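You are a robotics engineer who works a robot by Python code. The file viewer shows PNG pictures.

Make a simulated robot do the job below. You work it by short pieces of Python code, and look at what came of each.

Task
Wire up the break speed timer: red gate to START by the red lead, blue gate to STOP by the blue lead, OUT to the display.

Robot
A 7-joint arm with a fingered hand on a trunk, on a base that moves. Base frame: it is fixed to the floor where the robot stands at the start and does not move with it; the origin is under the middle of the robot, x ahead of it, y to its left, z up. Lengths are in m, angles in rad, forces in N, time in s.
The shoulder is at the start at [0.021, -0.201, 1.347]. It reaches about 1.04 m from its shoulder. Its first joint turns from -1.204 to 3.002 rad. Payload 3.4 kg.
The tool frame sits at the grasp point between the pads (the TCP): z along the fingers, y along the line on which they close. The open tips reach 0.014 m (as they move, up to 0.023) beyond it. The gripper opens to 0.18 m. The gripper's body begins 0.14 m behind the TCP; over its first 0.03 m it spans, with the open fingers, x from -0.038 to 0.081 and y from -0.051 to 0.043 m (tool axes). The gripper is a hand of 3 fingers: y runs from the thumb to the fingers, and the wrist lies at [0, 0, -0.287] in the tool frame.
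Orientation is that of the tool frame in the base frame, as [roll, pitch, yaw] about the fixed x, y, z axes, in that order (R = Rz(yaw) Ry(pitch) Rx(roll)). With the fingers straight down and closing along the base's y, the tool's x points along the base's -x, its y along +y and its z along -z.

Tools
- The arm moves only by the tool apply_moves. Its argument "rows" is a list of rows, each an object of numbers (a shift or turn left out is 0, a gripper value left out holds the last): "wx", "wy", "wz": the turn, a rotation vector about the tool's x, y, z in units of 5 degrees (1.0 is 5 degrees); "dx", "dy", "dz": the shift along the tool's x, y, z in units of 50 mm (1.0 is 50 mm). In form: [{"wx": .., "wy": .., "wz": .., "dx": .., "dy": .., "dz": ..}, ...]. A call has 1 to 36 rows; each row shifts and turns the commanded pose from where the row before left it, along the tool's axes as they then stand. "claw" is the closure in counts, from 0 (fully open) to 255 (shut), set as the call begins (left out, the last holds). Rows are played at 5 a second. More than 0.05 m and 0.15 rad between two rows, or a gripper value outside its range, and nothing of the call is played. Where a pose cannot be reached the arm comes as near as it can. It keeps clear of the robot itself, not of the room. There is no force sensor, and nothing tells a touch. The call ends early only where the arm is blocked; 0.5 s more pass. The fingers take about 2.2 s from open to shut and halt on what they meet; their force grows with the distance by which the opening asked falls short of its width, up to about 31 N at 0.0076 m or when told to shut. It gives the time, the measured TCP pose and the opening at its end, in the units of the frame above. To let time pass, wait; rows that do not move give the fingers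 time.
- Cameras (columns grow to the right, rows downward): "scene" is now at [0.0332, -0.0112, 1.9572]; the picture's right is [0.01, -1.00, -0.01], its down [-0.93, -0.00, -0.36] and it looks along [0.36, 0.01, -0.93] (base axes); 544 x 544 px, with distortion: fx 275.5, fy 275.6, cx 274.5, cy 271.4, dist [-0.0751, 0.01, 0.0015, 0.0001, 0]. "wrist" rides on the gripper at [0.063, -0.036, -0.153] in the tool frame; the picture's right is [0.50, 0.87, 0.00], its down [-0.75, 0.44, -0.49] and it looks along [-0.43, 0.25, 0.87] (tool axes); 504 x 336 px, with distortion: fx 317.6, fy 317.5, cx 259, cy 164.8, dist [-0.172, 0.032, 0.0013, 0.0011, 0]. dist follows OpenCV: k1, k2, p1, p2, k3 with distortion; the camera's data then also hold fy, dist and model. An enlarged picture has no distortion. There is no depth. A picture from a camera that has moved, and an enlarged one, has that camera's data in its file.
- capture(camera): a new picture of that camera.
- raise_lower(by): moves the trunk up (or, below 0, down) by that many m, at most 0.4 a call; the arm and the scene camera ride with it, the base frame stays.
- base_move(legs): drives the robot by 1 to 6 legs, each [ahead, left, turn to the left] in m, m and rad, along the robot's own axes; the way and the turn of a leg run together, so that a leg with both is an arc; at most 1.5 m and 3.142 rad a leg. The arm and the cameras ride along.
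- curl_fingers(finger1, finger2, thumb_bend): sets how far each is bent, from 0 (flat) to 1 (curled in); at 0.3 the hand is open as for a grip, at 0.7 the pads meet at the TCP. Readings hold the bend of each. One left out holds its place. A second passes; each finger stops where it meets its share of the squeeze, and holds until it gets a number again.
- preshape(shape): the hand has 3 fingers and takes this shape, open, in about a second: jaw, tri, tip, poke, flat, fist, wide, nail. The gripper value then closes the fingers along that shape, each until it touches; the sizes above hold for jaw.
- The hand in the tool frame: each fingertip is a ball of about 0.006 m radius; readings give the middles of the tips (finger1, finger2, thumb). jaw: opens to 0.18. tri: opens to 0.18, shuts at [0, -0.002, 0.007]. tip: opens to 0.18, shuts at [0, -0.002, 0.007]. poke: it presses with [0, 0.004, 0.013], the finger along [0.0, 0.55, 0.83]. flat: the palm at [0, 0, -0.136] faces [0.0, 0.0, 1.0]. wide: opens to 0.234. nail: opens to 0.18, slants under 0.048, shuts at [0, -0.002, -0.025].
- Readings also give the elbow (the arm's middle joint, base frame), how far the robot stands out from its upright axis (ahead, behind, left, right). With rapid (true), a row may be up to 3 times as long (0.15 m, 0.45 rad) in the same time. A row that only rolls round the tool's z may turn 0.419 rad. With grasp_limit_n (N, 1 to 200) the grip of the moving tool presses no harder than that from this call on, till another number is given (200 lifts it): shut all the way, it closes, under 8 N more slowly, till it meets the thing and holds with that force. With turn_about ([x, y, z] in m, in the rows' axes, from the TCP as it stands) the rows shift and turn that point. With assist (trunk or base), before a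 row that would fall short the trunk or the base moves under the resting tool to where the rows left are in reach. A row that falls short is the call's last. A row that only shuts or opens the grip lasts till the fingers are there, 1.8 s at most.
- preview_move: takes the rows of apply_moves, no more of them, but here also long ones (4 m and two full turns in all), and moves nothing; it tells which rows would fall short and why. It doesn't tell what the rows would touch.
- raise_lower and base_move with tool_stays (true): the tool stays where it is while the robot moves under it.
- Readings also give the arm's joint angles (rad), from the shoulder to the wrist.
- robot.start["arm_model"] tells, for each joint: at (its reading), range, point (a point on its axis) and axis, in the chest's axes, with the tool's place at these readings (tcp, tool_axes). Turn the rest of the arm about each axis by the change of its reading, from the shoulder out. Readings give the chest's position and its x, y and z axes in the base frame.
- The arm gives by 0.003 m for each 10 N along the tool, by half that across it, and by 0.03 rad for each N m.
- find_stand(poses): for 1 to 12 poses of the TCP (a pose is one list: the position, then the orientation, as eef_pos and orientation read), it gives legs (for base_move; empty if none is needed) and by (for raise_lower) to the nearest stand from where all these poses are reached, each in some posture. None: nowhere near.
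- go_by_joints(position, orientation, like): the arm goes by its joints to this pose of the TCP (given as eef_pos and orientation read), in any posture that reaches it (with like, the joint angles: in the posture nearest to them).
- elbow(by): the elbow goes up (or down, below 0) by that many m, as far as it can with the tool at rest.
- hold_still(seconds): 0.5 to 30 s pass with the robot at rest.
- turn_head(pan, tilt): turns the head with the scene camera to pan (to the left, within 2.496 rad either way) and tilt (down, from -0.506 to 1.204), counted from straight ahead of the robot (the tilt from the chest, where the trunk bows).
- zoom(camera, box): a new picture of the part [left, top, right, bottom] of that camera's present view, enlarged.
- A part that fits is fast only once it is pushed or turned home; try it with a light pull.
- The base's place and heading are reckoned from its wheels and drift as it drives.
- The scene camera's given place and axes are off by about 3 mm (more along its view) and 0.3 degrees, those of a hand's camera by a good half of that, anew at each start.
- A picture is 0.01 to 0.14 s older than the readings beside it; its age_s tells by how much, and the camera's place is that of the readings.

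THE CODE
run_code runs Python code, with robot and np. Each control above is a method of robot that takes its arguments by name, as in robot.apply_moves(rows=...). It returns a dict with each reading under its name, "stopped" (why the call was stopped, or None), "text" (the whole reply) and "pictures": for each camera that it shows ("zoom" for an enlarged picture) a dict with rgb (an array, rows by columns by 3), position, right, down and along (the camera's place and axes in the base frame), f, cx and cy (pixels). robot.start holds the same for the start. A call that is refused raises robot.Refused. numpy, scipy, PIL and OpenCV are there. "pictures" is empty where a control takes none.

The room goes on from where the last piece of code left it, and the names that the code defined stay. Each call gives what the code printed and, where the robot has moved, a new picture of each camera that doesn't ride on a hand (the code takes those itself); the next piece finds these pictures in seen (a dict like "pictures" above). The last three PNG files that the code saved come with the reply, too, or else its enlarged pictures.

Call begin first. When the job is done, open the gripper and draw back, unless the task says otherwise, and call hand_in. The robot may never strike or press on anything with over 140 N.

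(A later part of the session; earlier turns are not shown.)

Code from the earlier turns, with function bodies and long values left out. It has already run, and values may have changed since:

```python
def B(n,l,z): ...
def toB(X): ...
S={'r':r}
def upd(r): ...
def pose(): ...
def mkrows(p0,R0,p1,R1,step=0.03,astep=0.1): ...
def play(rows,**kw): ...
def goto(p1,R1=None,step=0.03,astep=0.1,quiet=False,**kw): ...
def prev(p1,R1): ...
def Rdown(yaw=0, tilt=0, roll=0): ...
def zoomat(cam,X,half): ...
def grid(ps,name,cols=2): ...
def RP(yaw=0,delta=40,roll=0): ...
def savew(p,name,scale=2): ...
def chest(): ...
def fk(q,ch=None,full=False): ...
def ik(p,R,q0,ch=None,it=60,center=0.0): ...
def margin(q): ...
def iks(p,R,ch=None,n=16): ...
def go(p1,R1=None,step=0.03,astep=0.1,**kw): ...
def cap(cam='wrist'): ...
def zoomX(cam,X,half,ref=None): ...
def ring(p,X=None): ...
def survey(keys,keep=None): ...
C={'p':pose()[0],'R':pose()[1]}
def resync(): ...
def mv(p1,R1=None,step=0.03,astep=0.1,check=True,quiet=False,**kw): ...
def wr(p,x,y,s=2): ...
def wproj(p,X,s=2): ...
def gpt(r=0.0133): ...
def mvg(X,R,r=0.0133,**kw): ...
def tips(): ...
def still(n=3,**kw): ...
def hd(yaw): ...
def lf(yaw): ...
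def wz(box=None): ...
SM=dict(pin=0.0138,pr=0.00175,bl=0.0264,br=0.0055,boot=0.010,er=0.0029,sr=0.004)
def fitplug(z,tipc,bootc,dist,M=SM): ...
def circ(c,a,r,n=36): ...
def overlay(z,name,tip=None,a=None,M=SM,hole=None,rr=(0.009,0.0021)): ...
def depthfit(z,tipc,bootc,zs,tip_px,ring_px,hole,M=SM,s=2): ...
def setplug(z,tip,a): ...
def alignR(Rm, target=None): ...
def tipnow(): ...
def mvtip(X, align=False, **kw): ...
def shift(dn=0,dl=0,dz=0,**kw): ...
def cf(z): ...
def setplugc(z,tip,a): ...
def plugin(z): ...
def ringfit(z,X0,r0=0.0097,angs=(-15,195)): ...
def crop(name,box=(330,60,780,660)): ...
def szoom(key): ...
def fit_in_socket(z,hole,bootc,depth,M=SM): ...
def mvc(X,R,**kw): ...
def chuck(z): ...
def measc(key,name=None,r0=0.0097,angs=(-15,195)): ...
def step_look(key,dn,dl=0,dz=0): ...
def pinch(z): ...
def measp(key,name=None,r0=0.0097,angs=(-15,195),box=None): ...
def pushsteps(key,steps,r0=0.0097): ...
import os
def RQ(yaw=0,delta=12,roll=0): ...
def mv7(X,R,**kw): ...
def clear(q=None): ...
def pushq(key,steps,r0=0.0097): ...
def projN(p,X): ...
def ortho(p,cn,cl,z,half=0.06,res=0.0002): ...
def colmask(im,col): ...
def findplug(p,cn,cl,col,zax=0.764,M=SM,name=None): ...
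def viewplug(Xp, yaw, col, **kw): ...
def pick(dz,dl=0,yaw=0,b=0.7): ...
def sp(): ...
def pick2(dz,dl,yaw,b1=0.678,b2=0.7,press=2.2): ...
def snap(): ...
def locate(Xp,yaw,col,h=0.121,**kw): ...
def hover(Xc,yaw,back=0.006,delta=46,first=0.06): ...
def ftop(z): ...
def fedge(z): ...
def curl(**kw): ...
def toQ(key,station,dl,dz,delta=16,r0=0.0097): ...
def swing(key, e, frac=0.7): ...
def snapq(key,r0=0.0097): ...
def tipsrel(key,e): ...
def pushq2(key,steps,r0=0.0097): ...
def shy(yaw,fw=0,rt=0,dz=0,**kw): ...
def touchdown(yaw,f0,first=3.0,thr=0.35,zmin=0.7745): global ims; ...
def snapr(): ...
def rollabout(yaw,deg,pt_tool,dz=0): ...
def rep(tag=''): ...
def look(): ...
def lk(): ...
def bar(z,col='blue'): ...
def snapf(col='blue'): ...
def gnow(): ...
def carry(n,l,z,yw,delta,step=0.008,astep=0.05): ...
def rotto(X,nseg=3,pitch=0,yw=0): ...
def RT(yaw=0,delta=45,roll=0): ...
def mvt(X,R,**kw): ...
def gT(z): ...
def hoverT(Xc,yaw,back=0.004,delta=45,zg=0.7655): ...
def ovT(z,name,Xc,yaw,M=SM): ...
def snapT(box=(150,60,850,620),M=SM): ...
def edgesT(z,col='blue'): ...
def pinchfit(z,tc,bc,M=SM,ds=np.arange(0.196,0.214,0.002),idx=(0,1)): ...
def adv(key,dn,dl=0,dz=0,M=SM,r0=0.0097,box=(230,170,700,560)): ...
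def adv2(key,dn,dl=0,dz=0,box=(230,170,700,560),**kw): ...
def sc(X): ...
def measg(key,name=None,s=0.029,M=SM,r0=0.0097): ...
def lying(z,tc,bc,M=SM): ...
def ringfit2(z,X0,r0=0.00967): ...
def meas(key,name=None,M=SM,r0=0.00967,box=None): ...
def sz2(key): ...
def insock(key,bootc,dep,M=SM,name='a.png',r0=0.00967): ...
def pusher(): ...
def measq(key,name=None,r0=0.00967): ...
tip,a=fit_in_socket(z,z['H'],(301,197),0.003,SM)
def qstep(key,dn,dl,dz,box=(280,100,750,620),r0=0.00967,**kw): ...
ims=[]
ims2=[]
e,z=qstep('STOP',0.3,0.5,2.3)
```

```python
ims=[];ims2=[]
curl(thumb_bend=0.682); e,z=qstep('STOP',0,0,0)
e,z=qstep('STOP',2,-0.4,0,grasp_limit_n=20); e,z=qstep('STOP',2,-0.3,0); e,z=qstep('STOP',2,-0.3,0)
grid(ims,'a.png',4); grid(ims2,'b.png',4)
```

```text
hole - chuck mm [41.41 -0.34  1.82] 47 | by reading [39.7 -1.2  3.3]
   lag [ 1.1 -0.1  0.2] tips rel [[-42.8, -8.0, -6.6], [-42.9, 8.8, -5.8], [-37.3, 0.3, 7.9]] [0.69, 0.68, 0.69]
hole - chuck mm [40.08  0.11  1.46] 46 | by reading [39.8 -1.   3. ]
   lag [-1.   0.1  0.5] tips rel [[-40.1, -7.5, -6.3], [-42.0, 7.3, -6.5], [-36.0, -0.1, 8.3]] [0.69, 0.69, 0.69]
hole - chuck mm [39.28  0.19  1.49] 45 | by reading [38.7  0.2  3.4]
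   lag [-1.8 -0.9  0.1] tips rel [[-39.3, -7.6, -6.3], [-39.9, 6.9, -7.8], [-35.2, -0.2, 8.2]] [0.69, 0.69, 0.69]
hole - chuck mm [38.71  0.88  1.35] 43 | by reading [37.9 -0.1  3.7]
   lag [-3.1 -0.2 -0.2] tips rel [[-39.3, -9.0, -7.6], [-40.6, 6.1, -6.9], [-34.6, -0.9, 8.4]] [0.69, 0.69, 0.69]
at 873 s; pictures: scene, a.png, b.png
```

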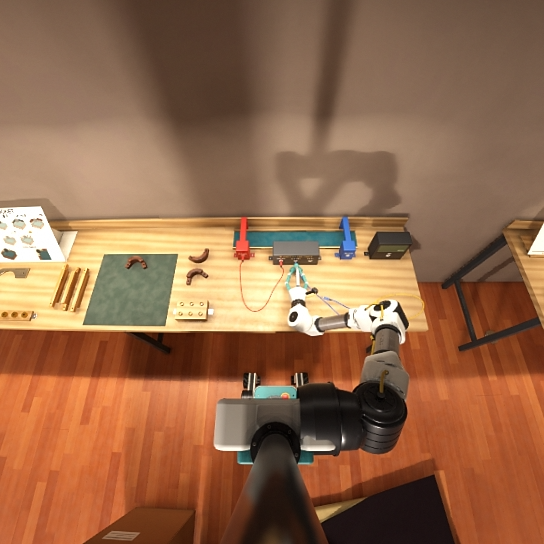

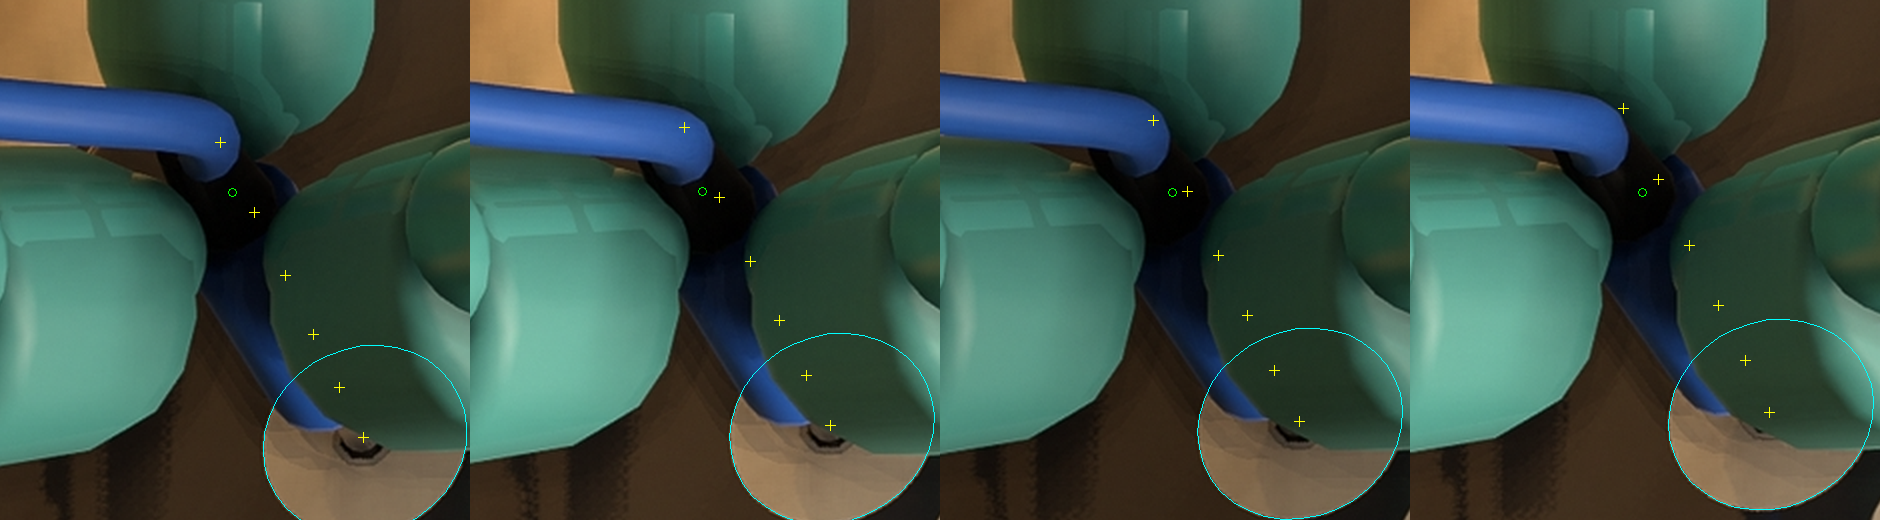

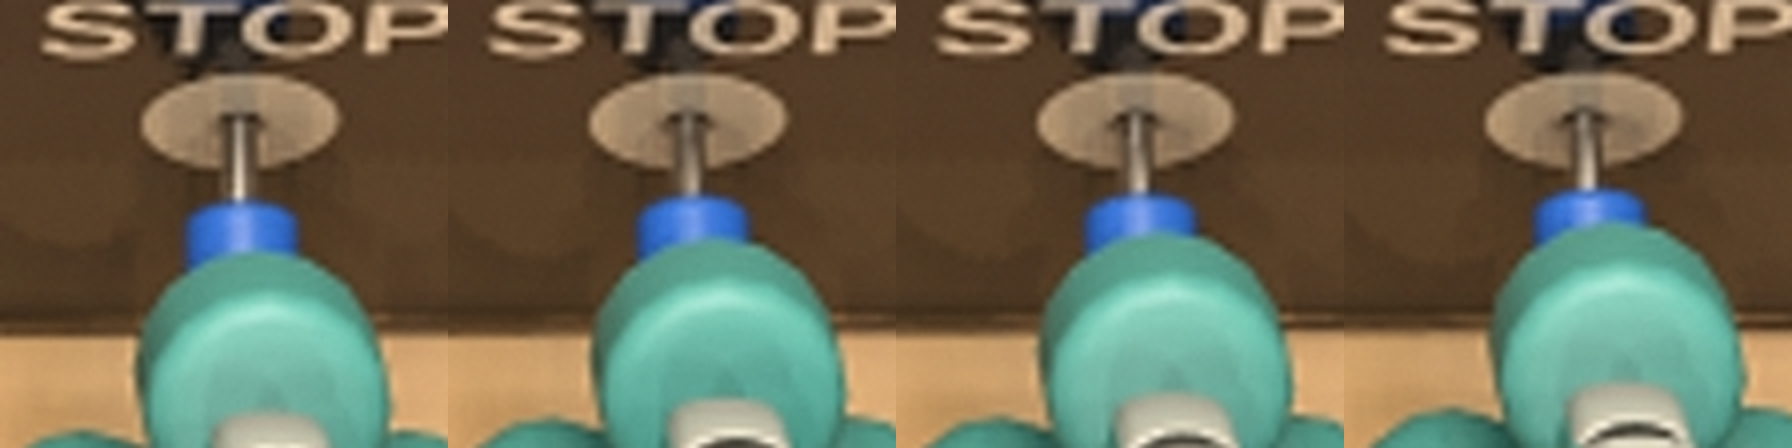

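```python
ims=[];ims2=[]
e,z=qstep('STOP',0,0.4,2.0); e,z=qstep('STOP',1.5,0,0.5); e,z=qstep('STOP',1.5,-0.2,0)
grid(ims,'a.png',3); grid(ims2,'b.png',3)
```

```text
hole - chuck mm [35.79  0.12 -0.34] 42 | by reading [35.7 -0.9  0.9]
   lag [-0.8  0.2  0.6] tips rel [[-36.4, -8.2, -5.9], [-36.4, 6.9, -4.8], [-31.7, -0.2, 10.1]] [0.69, 0.69, 0.69]
hole - chuck mm [35.67  0.06 -0.72] 41 | by reading [35.5 -0.9  0.5]
   lag [-2.2  0.2  0.5] tips rel [[-36.3, -8.1, -5.5], [-37.2, 7.1, -4.6], [-31.6, -0.1, 10.5]] [0.69, 0.69, 0.69]
hole - chuck mm [34.32  0.16 -0.67] 40 | by reading [34.3  0.6 -0.3]
   lag [-2.4 -1.2  1.3] tips rel [[-34.9, -8.2, -5.6], [-35.9, 7.0, -4.7], [-30.3, -0.2, 10.4]] [0.69, 0.69, 0.69]
at 875 s; pictures: scene, a.png, b.png
```

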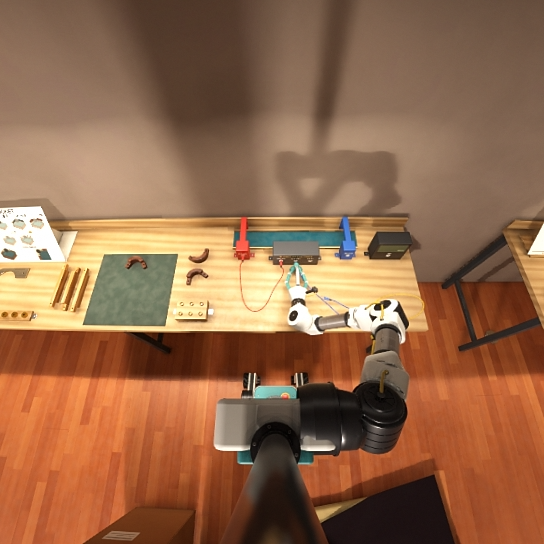

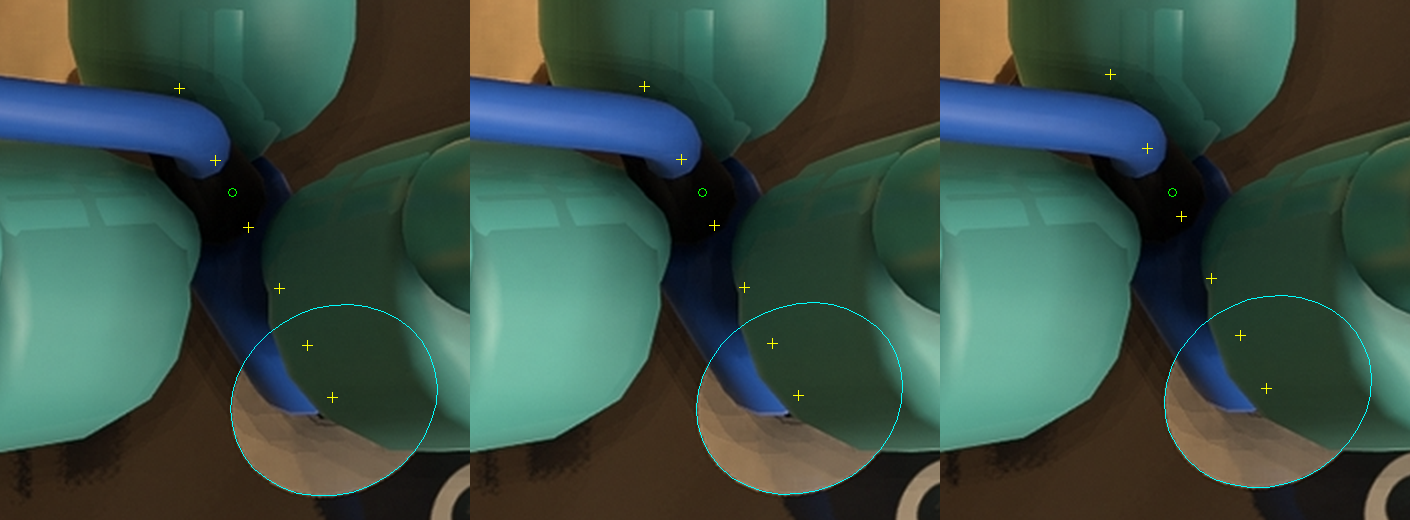

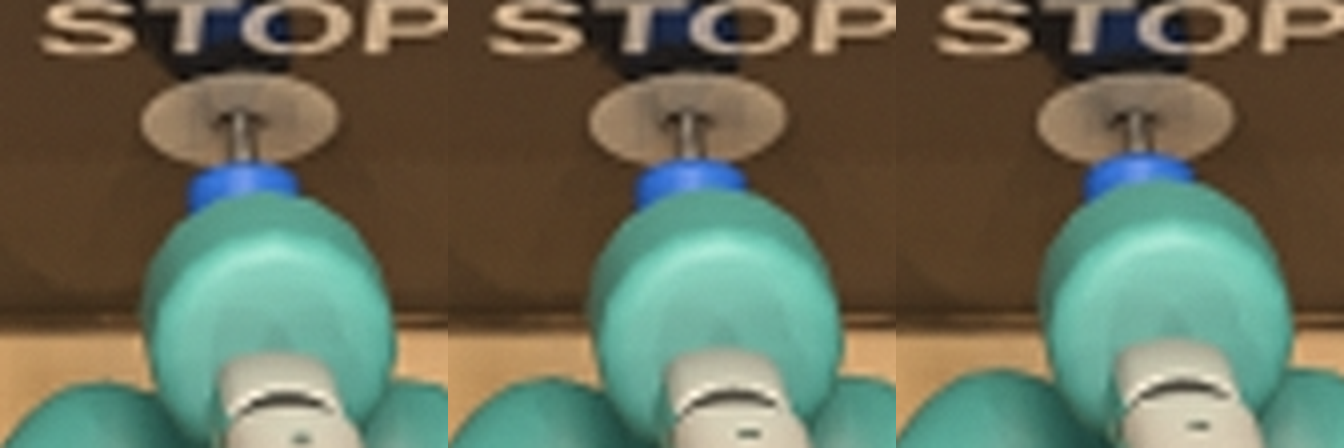

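```python
ims=[];ims2=[]
e,z=qstep('STOP',1.5,-0.2,0); e,z=qstep('STOP',1.5,-0.2,0); e,z=qstep('STOP',1.5,-0.3,0)
grid(ims,'a.png',3); grid(ims2,'b.png',3)
```

```text
hole - chuck mm [33.12  0.11  0.08] 39 | by reading [33.8  0.9 -0. ]
   lag [-3.5 -1.2  1. ] tips rel [[-33.7, -8.2, -6.3], [-34.7, 7.0, -5.4], [-29.1, -0.1, 9.7]] [0.69, 0.69, 0.69]
hole - chuck mm [28.82  1.   -0.4 ] 39 | by reading [28.9 -0.1  1. ]
   lag [-0.1 -0.  -0. ] tips rel [[-30.3, -10.1, -1.6], [-28.9, 10.9, -0.5], [-25.8, -0.7, 12.9]] [0.69, 0.68, 0.66]
hole - chuck mm [27.35  1.85 -0.92] 34 | by reading [27.2  2.9  0.7]
   lag [ 0.1 -2.7  0.2] tips rel [[-29.5, -7.9, -6.1], [-30.8, 0.5, -9.4], [-23.2, -1.7, 10.9]] [0.69, 0.69, 0.69]
at 877 s; pictures: scene, a.png, b.png
```

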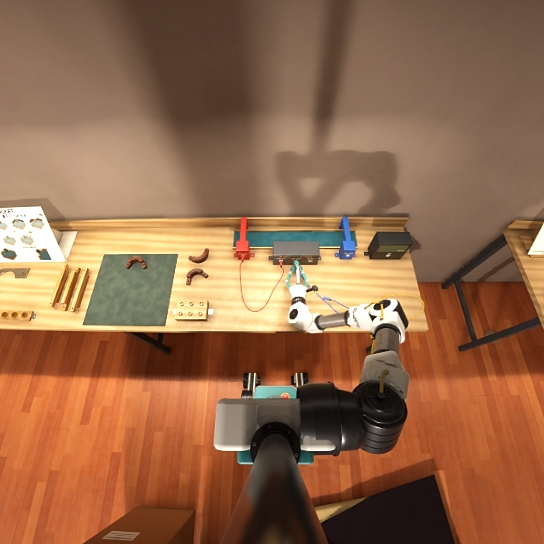

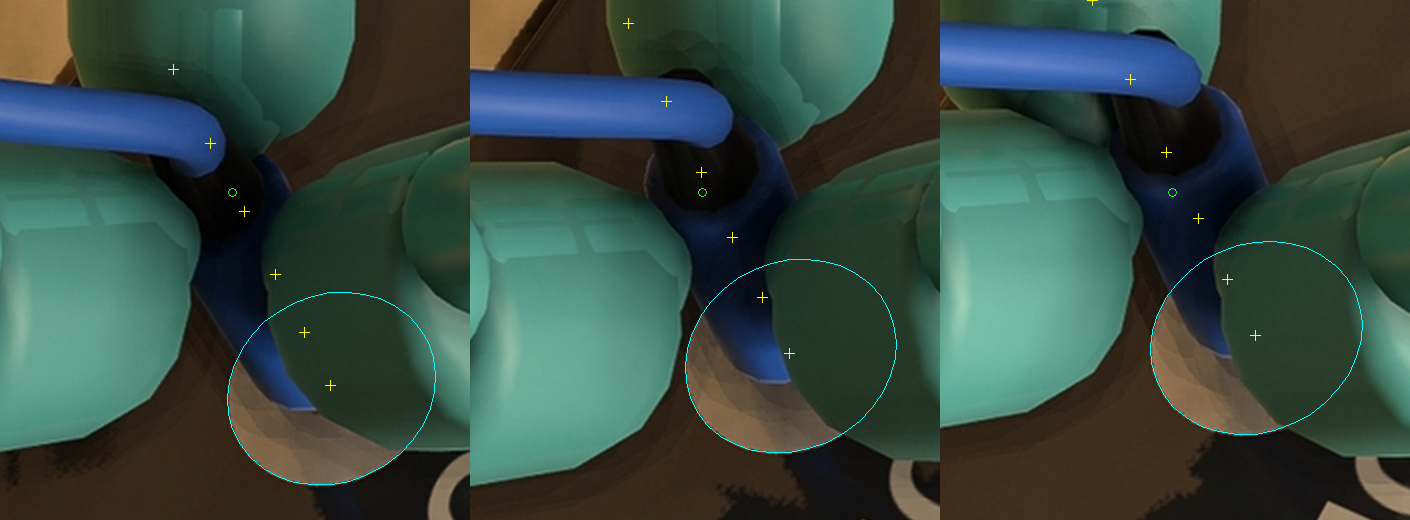

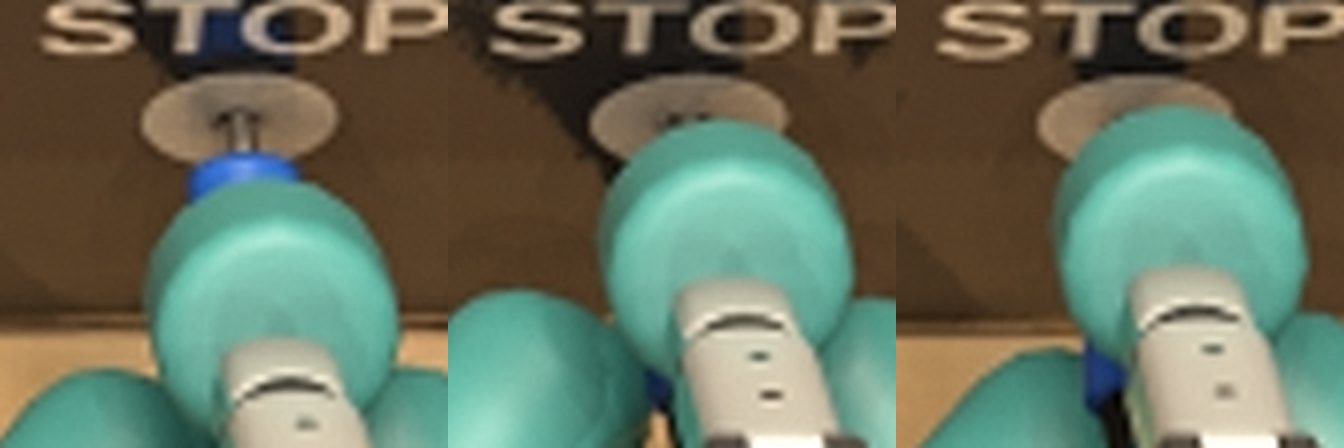

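```python
ims=[];ims2=[]
curl(finger1=0.642,finger2=0.642,thumb_bend=0.642); e,z=qstep('STOP',0,0,0)
shift(-12,1.5,0,quiet=True); e,z=qstep('STOP',0,0,22)
savew(z,'c.png')
e,z=qstep('STOP',-14,0,16,grasp_limit_n=200)
pusher()
grid(ims,'a.png',3); grid(ims2,'b.png',3)
```

```text
hole - chuck mm [27.46  1.44 -0.71] 46 | by reading [27.4  2.5  0.9]
   lag [-0.1 -2.3 -0. ] tips rel [[-30.5, -19.3, -8.6], [-29.6, 16.2, -7.9], [-21.6, -1.8, 19.7]] [0.64, 0.64, 0.64]
hole - chuck mm [ 39.98  -0.61 -22.88] 48 | by reading [ 38.8  -1.4 -21.9]
   lag [0.6 0.  0.9] tips rel [[-43.0, -17.3, 13.6], [-42.2, 18.2, 14.3], [-34.1, 0.3, 41.9]] [0.64, 0.64, 0.64]
hole - chuck mm [ 53.98  -0.75 -39.05] 42 | by reading [ 53.2  -1.4 -38.2]
   lag [0.2 0.1 1.2] tips rel [[-57.0, -17.1, 29.8], [-56.2, 18.4, 30.5], [-48.1, 0.4, 58.1]] [0.64, 0.64, 0.64]
.70 fingers [0.7, 0.7, 0.7] [[0.0061, 0.0035, 0.0071], [-0.0059, 0.0043, 0.0068], [-0.0001, -0.007, 0.0067]] sp 12.2 w 0.0
.74 fingers [0.71, 0.71, 0.71] [[0.0052, 0.0029, 0.0042], [-0.0032, 0.0032, 0.0035], [0.0002, -0.0036, 0.0067]] sp 8.6 w 0.0
.80 fingers [0.7, 0.7, 0.74] [[0.0048, 0.0068, 0.0054], [-0.0041, 0.0074, 0.005], [0.0, 0.0006, 0.0041]] sp 7.9 w 0.0
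 fingers [0.7, 0.7, 0.74] [[0.0048, 0.0068, 0.0054], [-0.0041, 0.0074, 0.005], [0.0, 0.0006, 0.0041]] sp 7.9 w 0.0
at 887 s; pictures: scene, c.png, a.png, b.png
```

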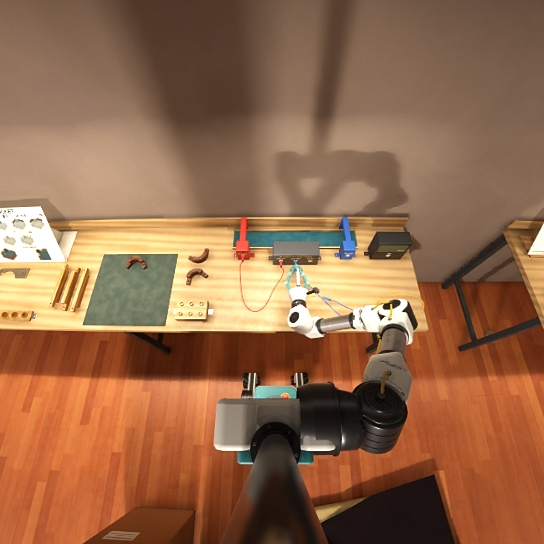

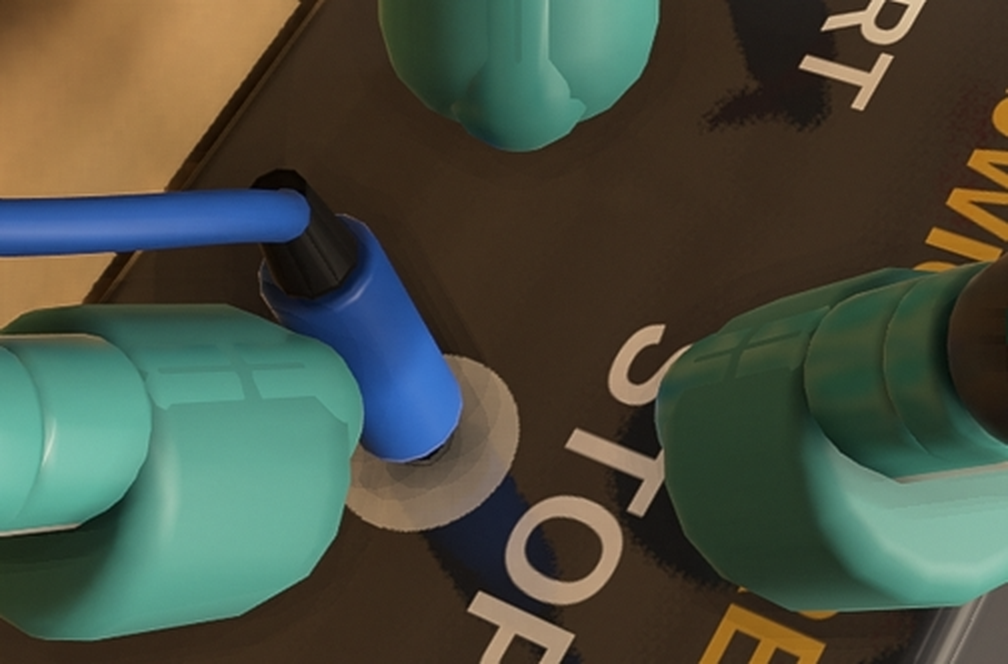

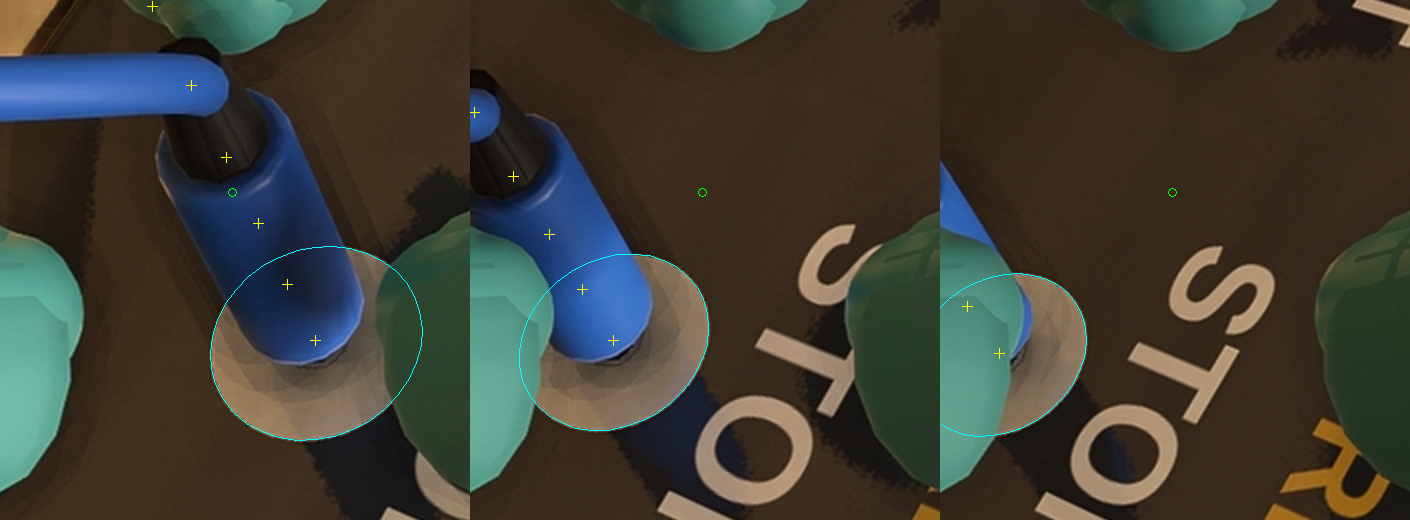

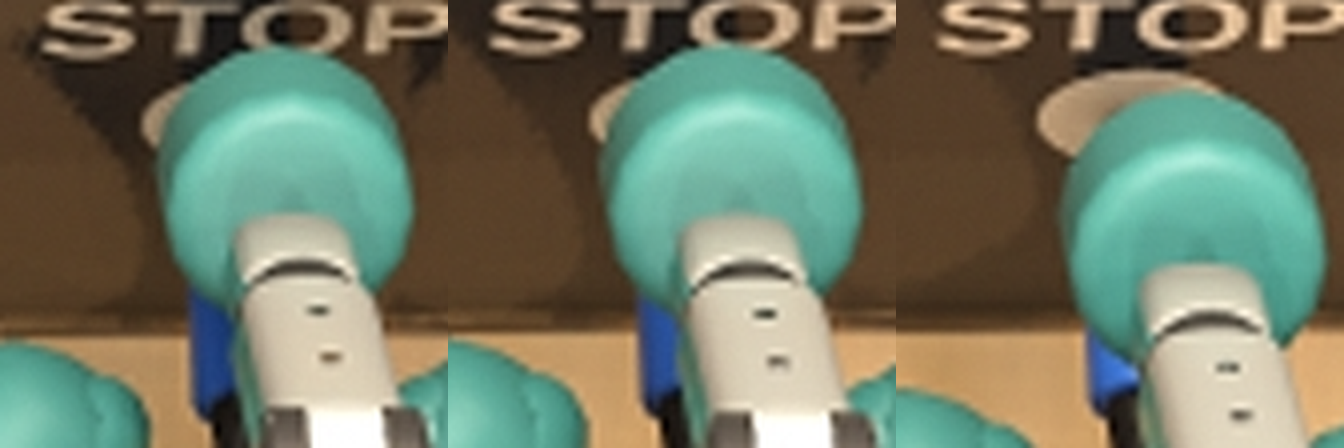

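```python
import inspect
rep()
```

```text
 fingers [0.7, 0.7, 0.74] [[0.0048, 0.0068, 0.0054], [-0.0041, 0.0074, 0.005], [0.0, 0.0006, 0.0041]] sp 7.9 w 0.0
at 887 s; pictures: none, as the robot has not moved
```

```python
e,z=measq('STOP',None)
shift(e[0]-60,e[1]+0.0,0)
e,z=measq('STOP','a.png'); grid([szoom('STOP'),],'b.png',1); print(clear())
```

```text
hole - chuck mm [ 54.03  -0.85 -39.36] 31 | by reading [ 53.2  -1.6 -38.4]
at [ 0.6158 -0.0984  0.8449] err mm [ 0.9  0.6 -0.4] ang [ 0.06  0.26 -0.21] q [ 0.96  0.56 -2.13  1.61 -0.58 -1.34 -0.86] w 0.0
hole - chuck mm [ 60.76   0.31 -39.49] 43 | by reading [ 58.4  -1.1 -36.6]
{'block': array([ 0.323, -0.136,  0.884]), 'ax6': array([0.23, 0.66, 0.72]), 'wrist': array([ 0.338, -0.093,  0.932]), 'fore': array([ 0.315, -0.314,  1.048]), 'elbow': array([ 0.288, -0.381,  1.141])}
at 888 s; pictures: scene, a.png, b.png
```

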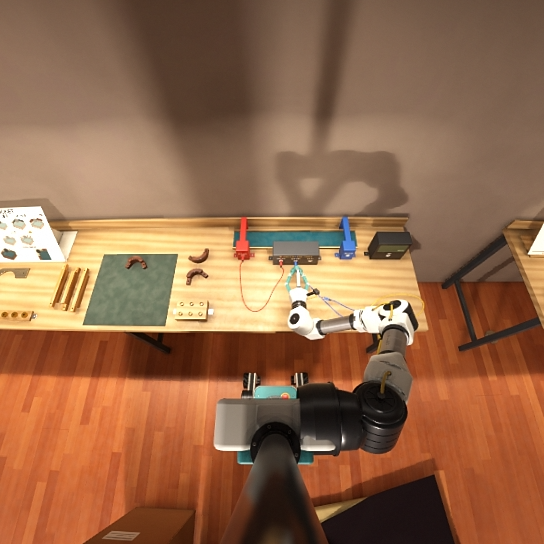

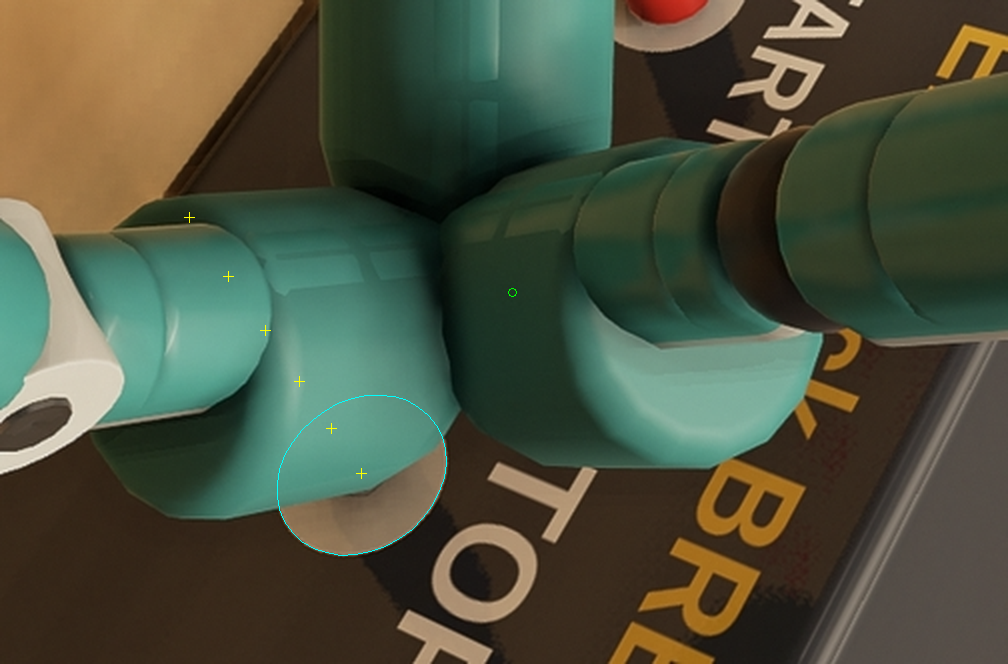

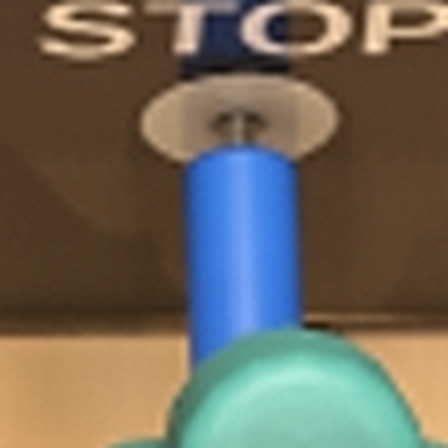

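```python
ims=[];ims2=[]
o=[sz2('STOP')]
shift(-2,0,-18); o.append(sz2('STOP'))
shift(0,0,-10); o.append(sz2('STOP'))
e,z=measq('STOP','a.png'); grid(o,'b.png',3); print(clear())
```

```text
at [ 0.6137 -0.0993  0.8288] err mm [ 0.8 -0.4  1.5] ang [ 0.06  0.14 -0.21] q [ 0.95  0.54 -2.15  1.56 -0.58 -1.34 -0.82] w 0.0
at [ 0.6127 -0.0977  0.8178] err mm [-0.2  1.3  0.5] ang [ 0.06  0.14 -0.21] q [ 0.93  0.53 -2.15  1.53 -0.59 -1.33 -0.8 ] w 0.0
hole - chuck mm [ 61.2   -0.52 -11.21] 52 | by reading [61.5 -1.8 -9.6]
{'block': array([ 0.323, -0.138,  0.861]), 'ax6': array([0.21, 0.7 , 0.69]), 'wrist': array([ 0.338, -0.092,  0.906]), 'fore': array([ 0.315, -0.307,  1.033]), 'elbow': array([ 0.289, -0.369,  1.13 ])}
at 890 s; pictures: scene, a.png, b.png
```

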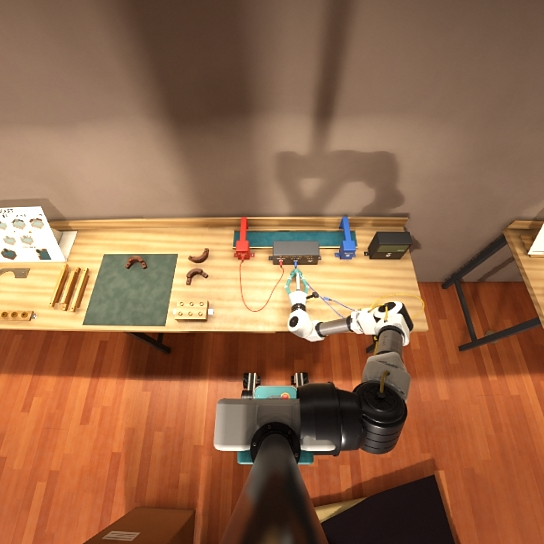

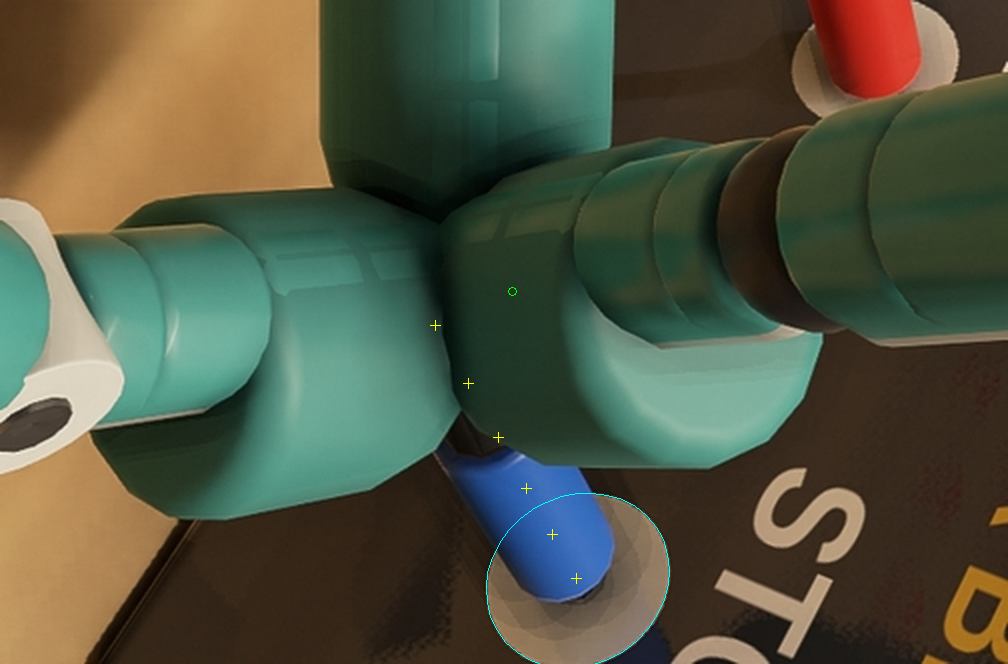

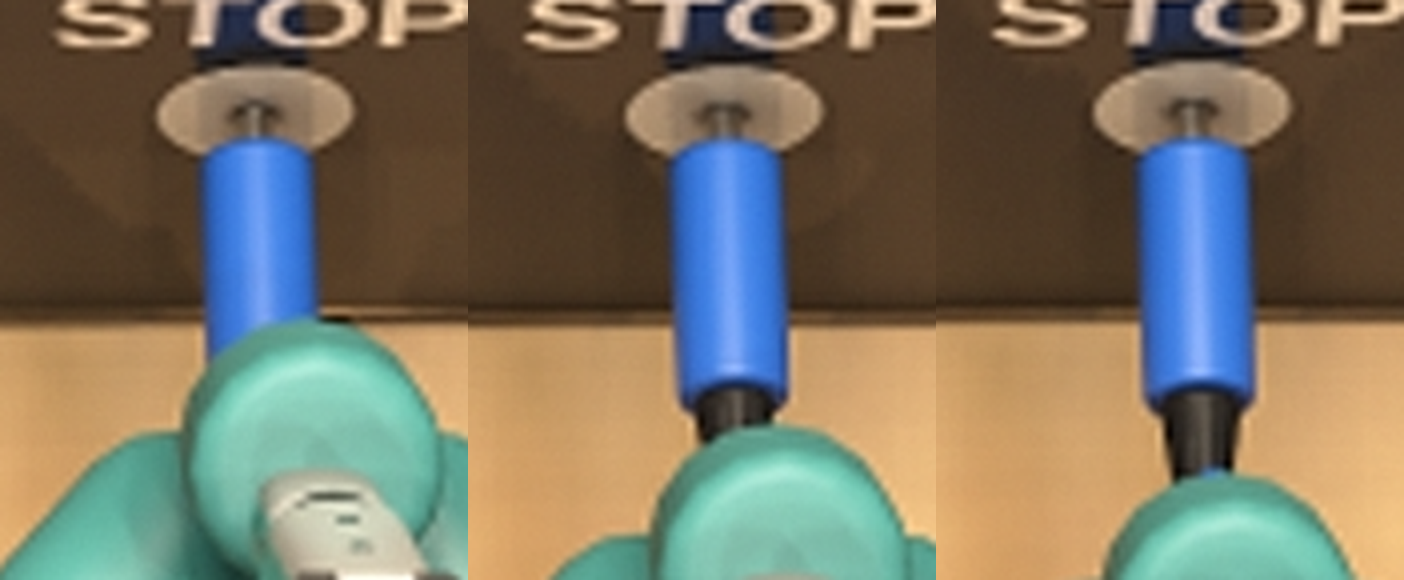

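```python
ims=[];ims2=[]
o=[]
e,z=qstep('STOP',0,-0.3,-5); o.append(sz2('STOP'))
e,z=qstep('STOP',0,e[1]+0.5,e[2]+3); o.append(sz2('STOP'))
e,z=qstep('STOP',e[0]-54,0,0); o.append(sz2('STOP'))
grid(ims,'a.png',3); grid(o,'b.png',3); print(clear())
```

```text
hole - chuck mm [62.54  0.43 -7.08] 44 | by reading [61.4 -0.5 -6.8]
   lag [-0.1  0.3  2.7] tips rel [[-66.1, -5.2, 1.0], [-66.6, 3.7, 0.6], [-65.5, -0.4, 7.4]] [0.7, 0.7, 0.74]
hole - chuck mm [61.81 -1.01 -2.84] 37 | by reading [61.7 -1.1 -1.4]
   lag [-0.5 -0.   1.3] tips rel [[-65.4, -3.8, -3.2], [-65.9, 5.1, -3.6], [-64.8, 1.0, 3.1]] [0.7, 0.7, 0.74]
hole - chuck mm [53.78 -1.45 -1.19] 43 | by reading [54.7 -1.7  0. ]
   lag [-1.3  0.6 -0.1] tips rel [[-57.3, -3.3, -4.8], [-57.9, 5.6, -5.3], [-56.7, 1.5, 1.5]] [0.7, 0.7, 0.74]
{'block': array([ 0.331, -0.138,  0.852]), 'ax6': array([0.21, 0.71, 0.67]), 'wrist': array([ 0.345, -0.092,  0.896]), 'fore': array([ 0.318, -0.303,  1.028]), 'elbow': array([ 0.289, -0.363,  1.126])}
at 893 s; pictures: scene, a.png, b.png
```

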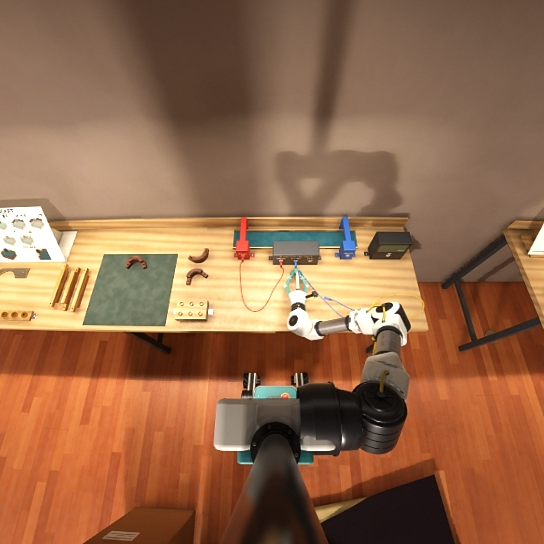

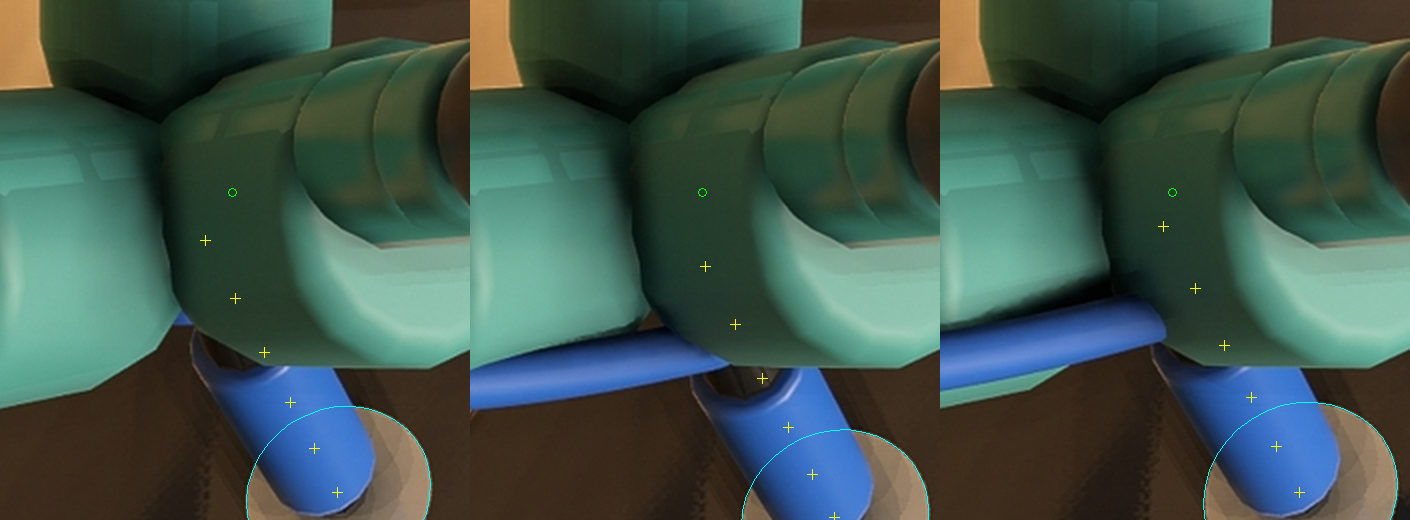

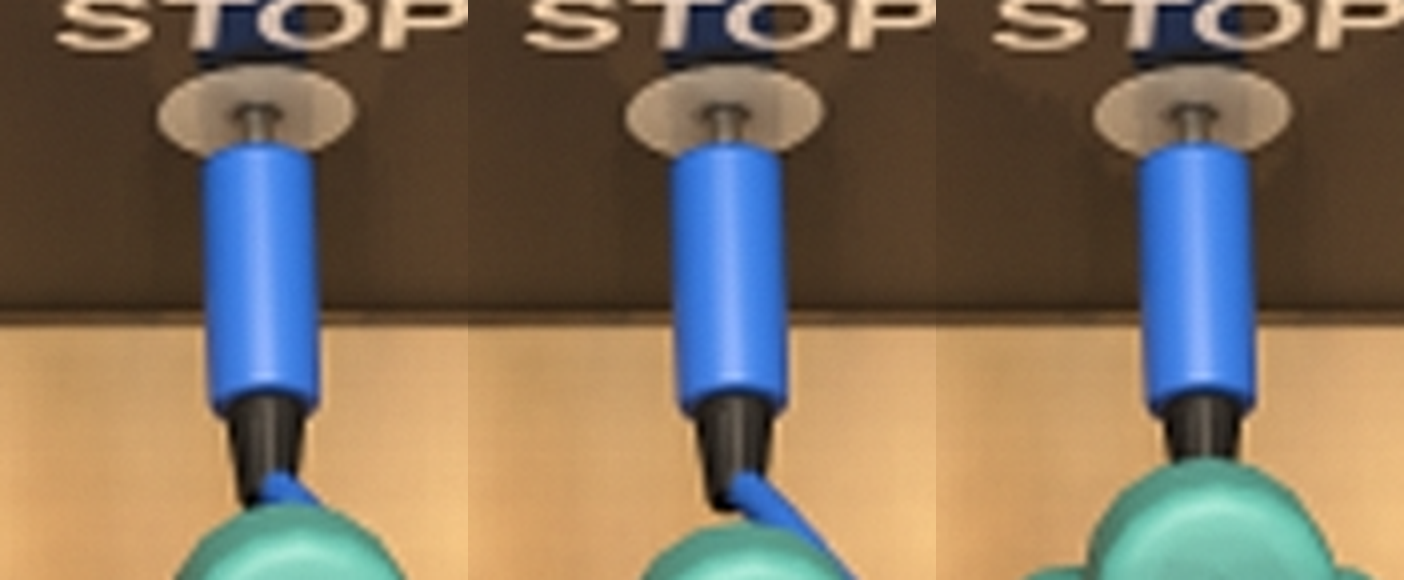

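```python
ims=[];ims2=[]
e,z=qstep('STOP',1.5,-0.8,1.5)
e,z=qstep('STOP',2,-0.3,0.3)
e,z=qstep('STOP',2,-0.3,0.3)
grid(ims,'a.png',3); grid(ims2,'b.png',3)
```

```text
hole - chuck mm [52.59 -0.32 -3.25] 48 | by reading [51.9 -0.5 -0.7]
   lag [ 0.1  0.1 -0.9] tips rel [[-56.1, -4.5, -2.8], [-56.7, 4.4, -3.2], [-55.5, 0.3, 3.5]] [0.7, 0.7, 0.74]
hole - chuck mm [49.79  0.2  -3.32] 63 | by reading [50.1  0.4 -2.1]
   lag [-0.2 -0.4  0.2] tips rel [[-53.3, -5.0, -2.7], [-53.9, 3.9, -3.2], [-52.7, -0.2, 3.6]] [0.7, 0.7, 0.74]
hole - chuck mm [49.54  0.61 -3.81] 56 | by reading [49.8 -0.3 -3.1]
   lag [-1.8  0.5  0.9] tips rel [[-53.1, -5.4, -2.2], [-53.6, 3.5, -2.7], [-52.5, -0.6, 4.1]] [0.7, 0.7, 0.74]
at 895 s; pictures: scene, a.png, b.png
```

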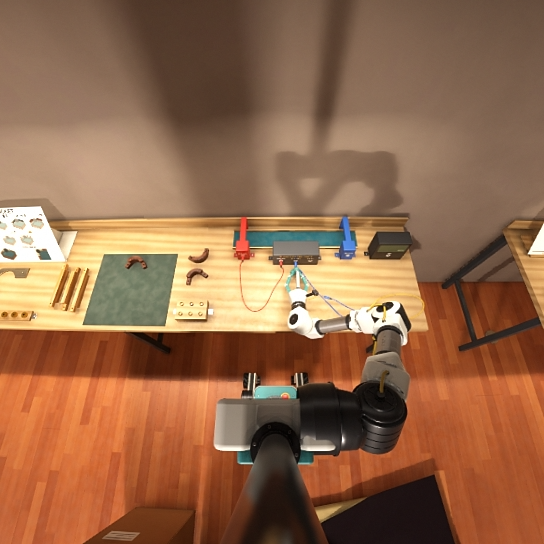

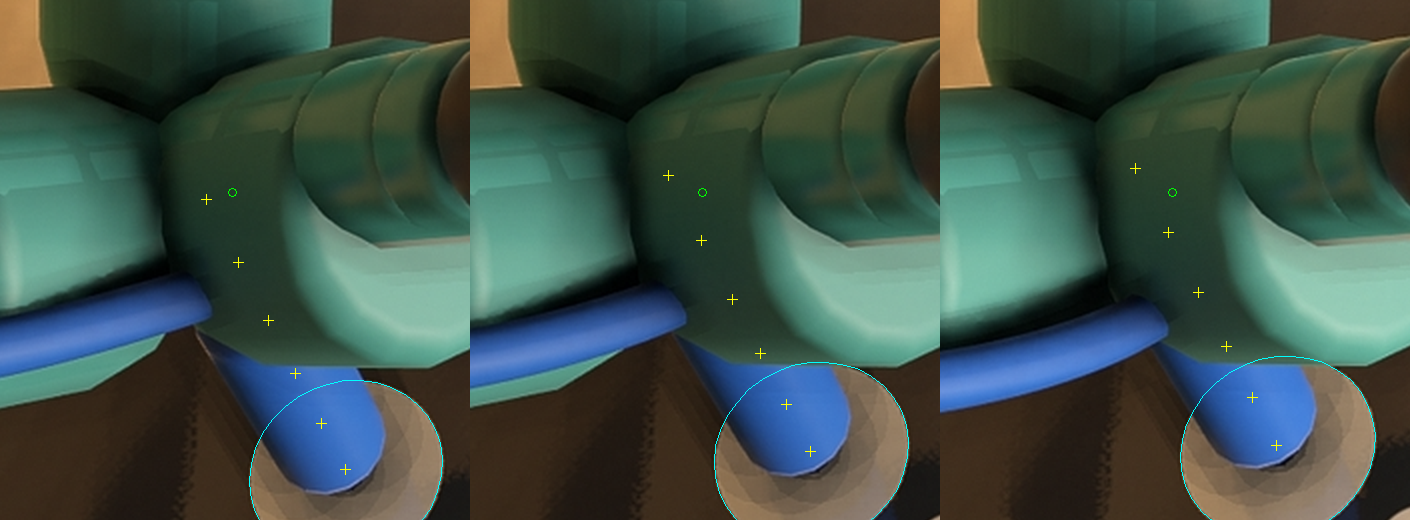

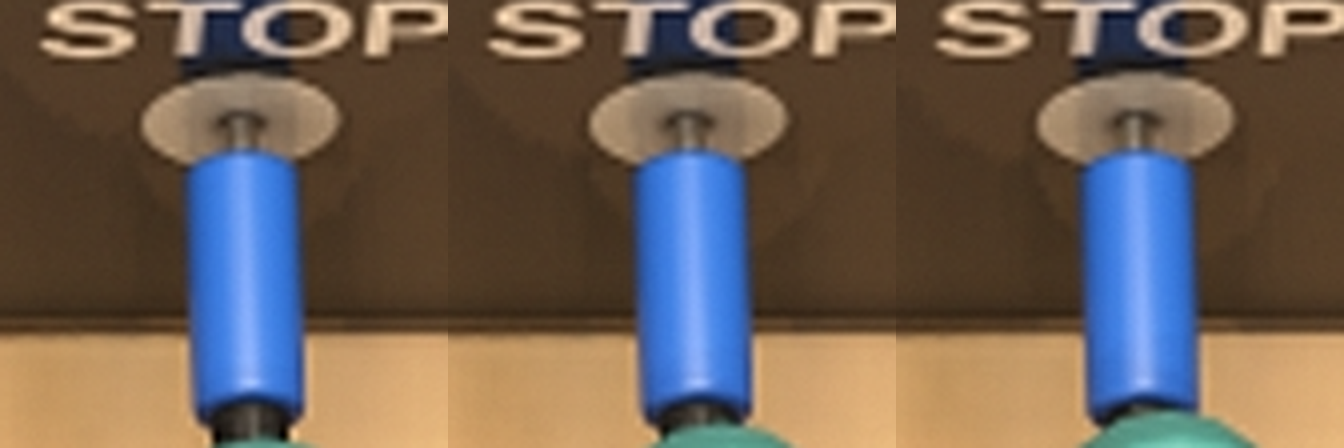

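```python
ims=[];ims2=[]
e,z=qstep('STOP',2,-0.2,-0.7)
e,z=qstep('STOP',2,-0.2,0)
e,z=qstep('STOP',2,-0.2,0)
grid(ims,'a.png',3); grid(ims2,'b.png',3)
```

```text
hole - chuck mm [48.83  0.91 -4.42] 53 | by reading [46.8  0.5 -3.1]
   lag [-0.8 -0.   1.6] tips rel [[-52.4, -5.7, -1.6], [-52.9, 3.2, -2.1], [-52.5, -1.7, 4.1]] [0.7, 0.7, 0.74]
hole - chuck mm [45.84  0.24 -3.59] 56 | by reading [45.5  0.1 -2.4]
   lag [-1.5  0.6  0.9] tips rel [[-49.4, -5.0, -2.4], [-49.9, 3.9, -2.9], [-49.5, -1.0, 3.2]] [0.7, 0.7, 0.75]
hole - chuck mm [45.27  0.93 -4.03] 54 | by reading [45.1  0.9 -3. ]
   lag [-3.1 -0.   1.6] tips rel [[-48.8, -5.7, -2.0], [-49.2, 3.5, -3.3], [-48.9, -1.7, 3.7]] [0.7, 0.7, 0.75]
at 897 s; pictures: scene, a.png, b.png
```

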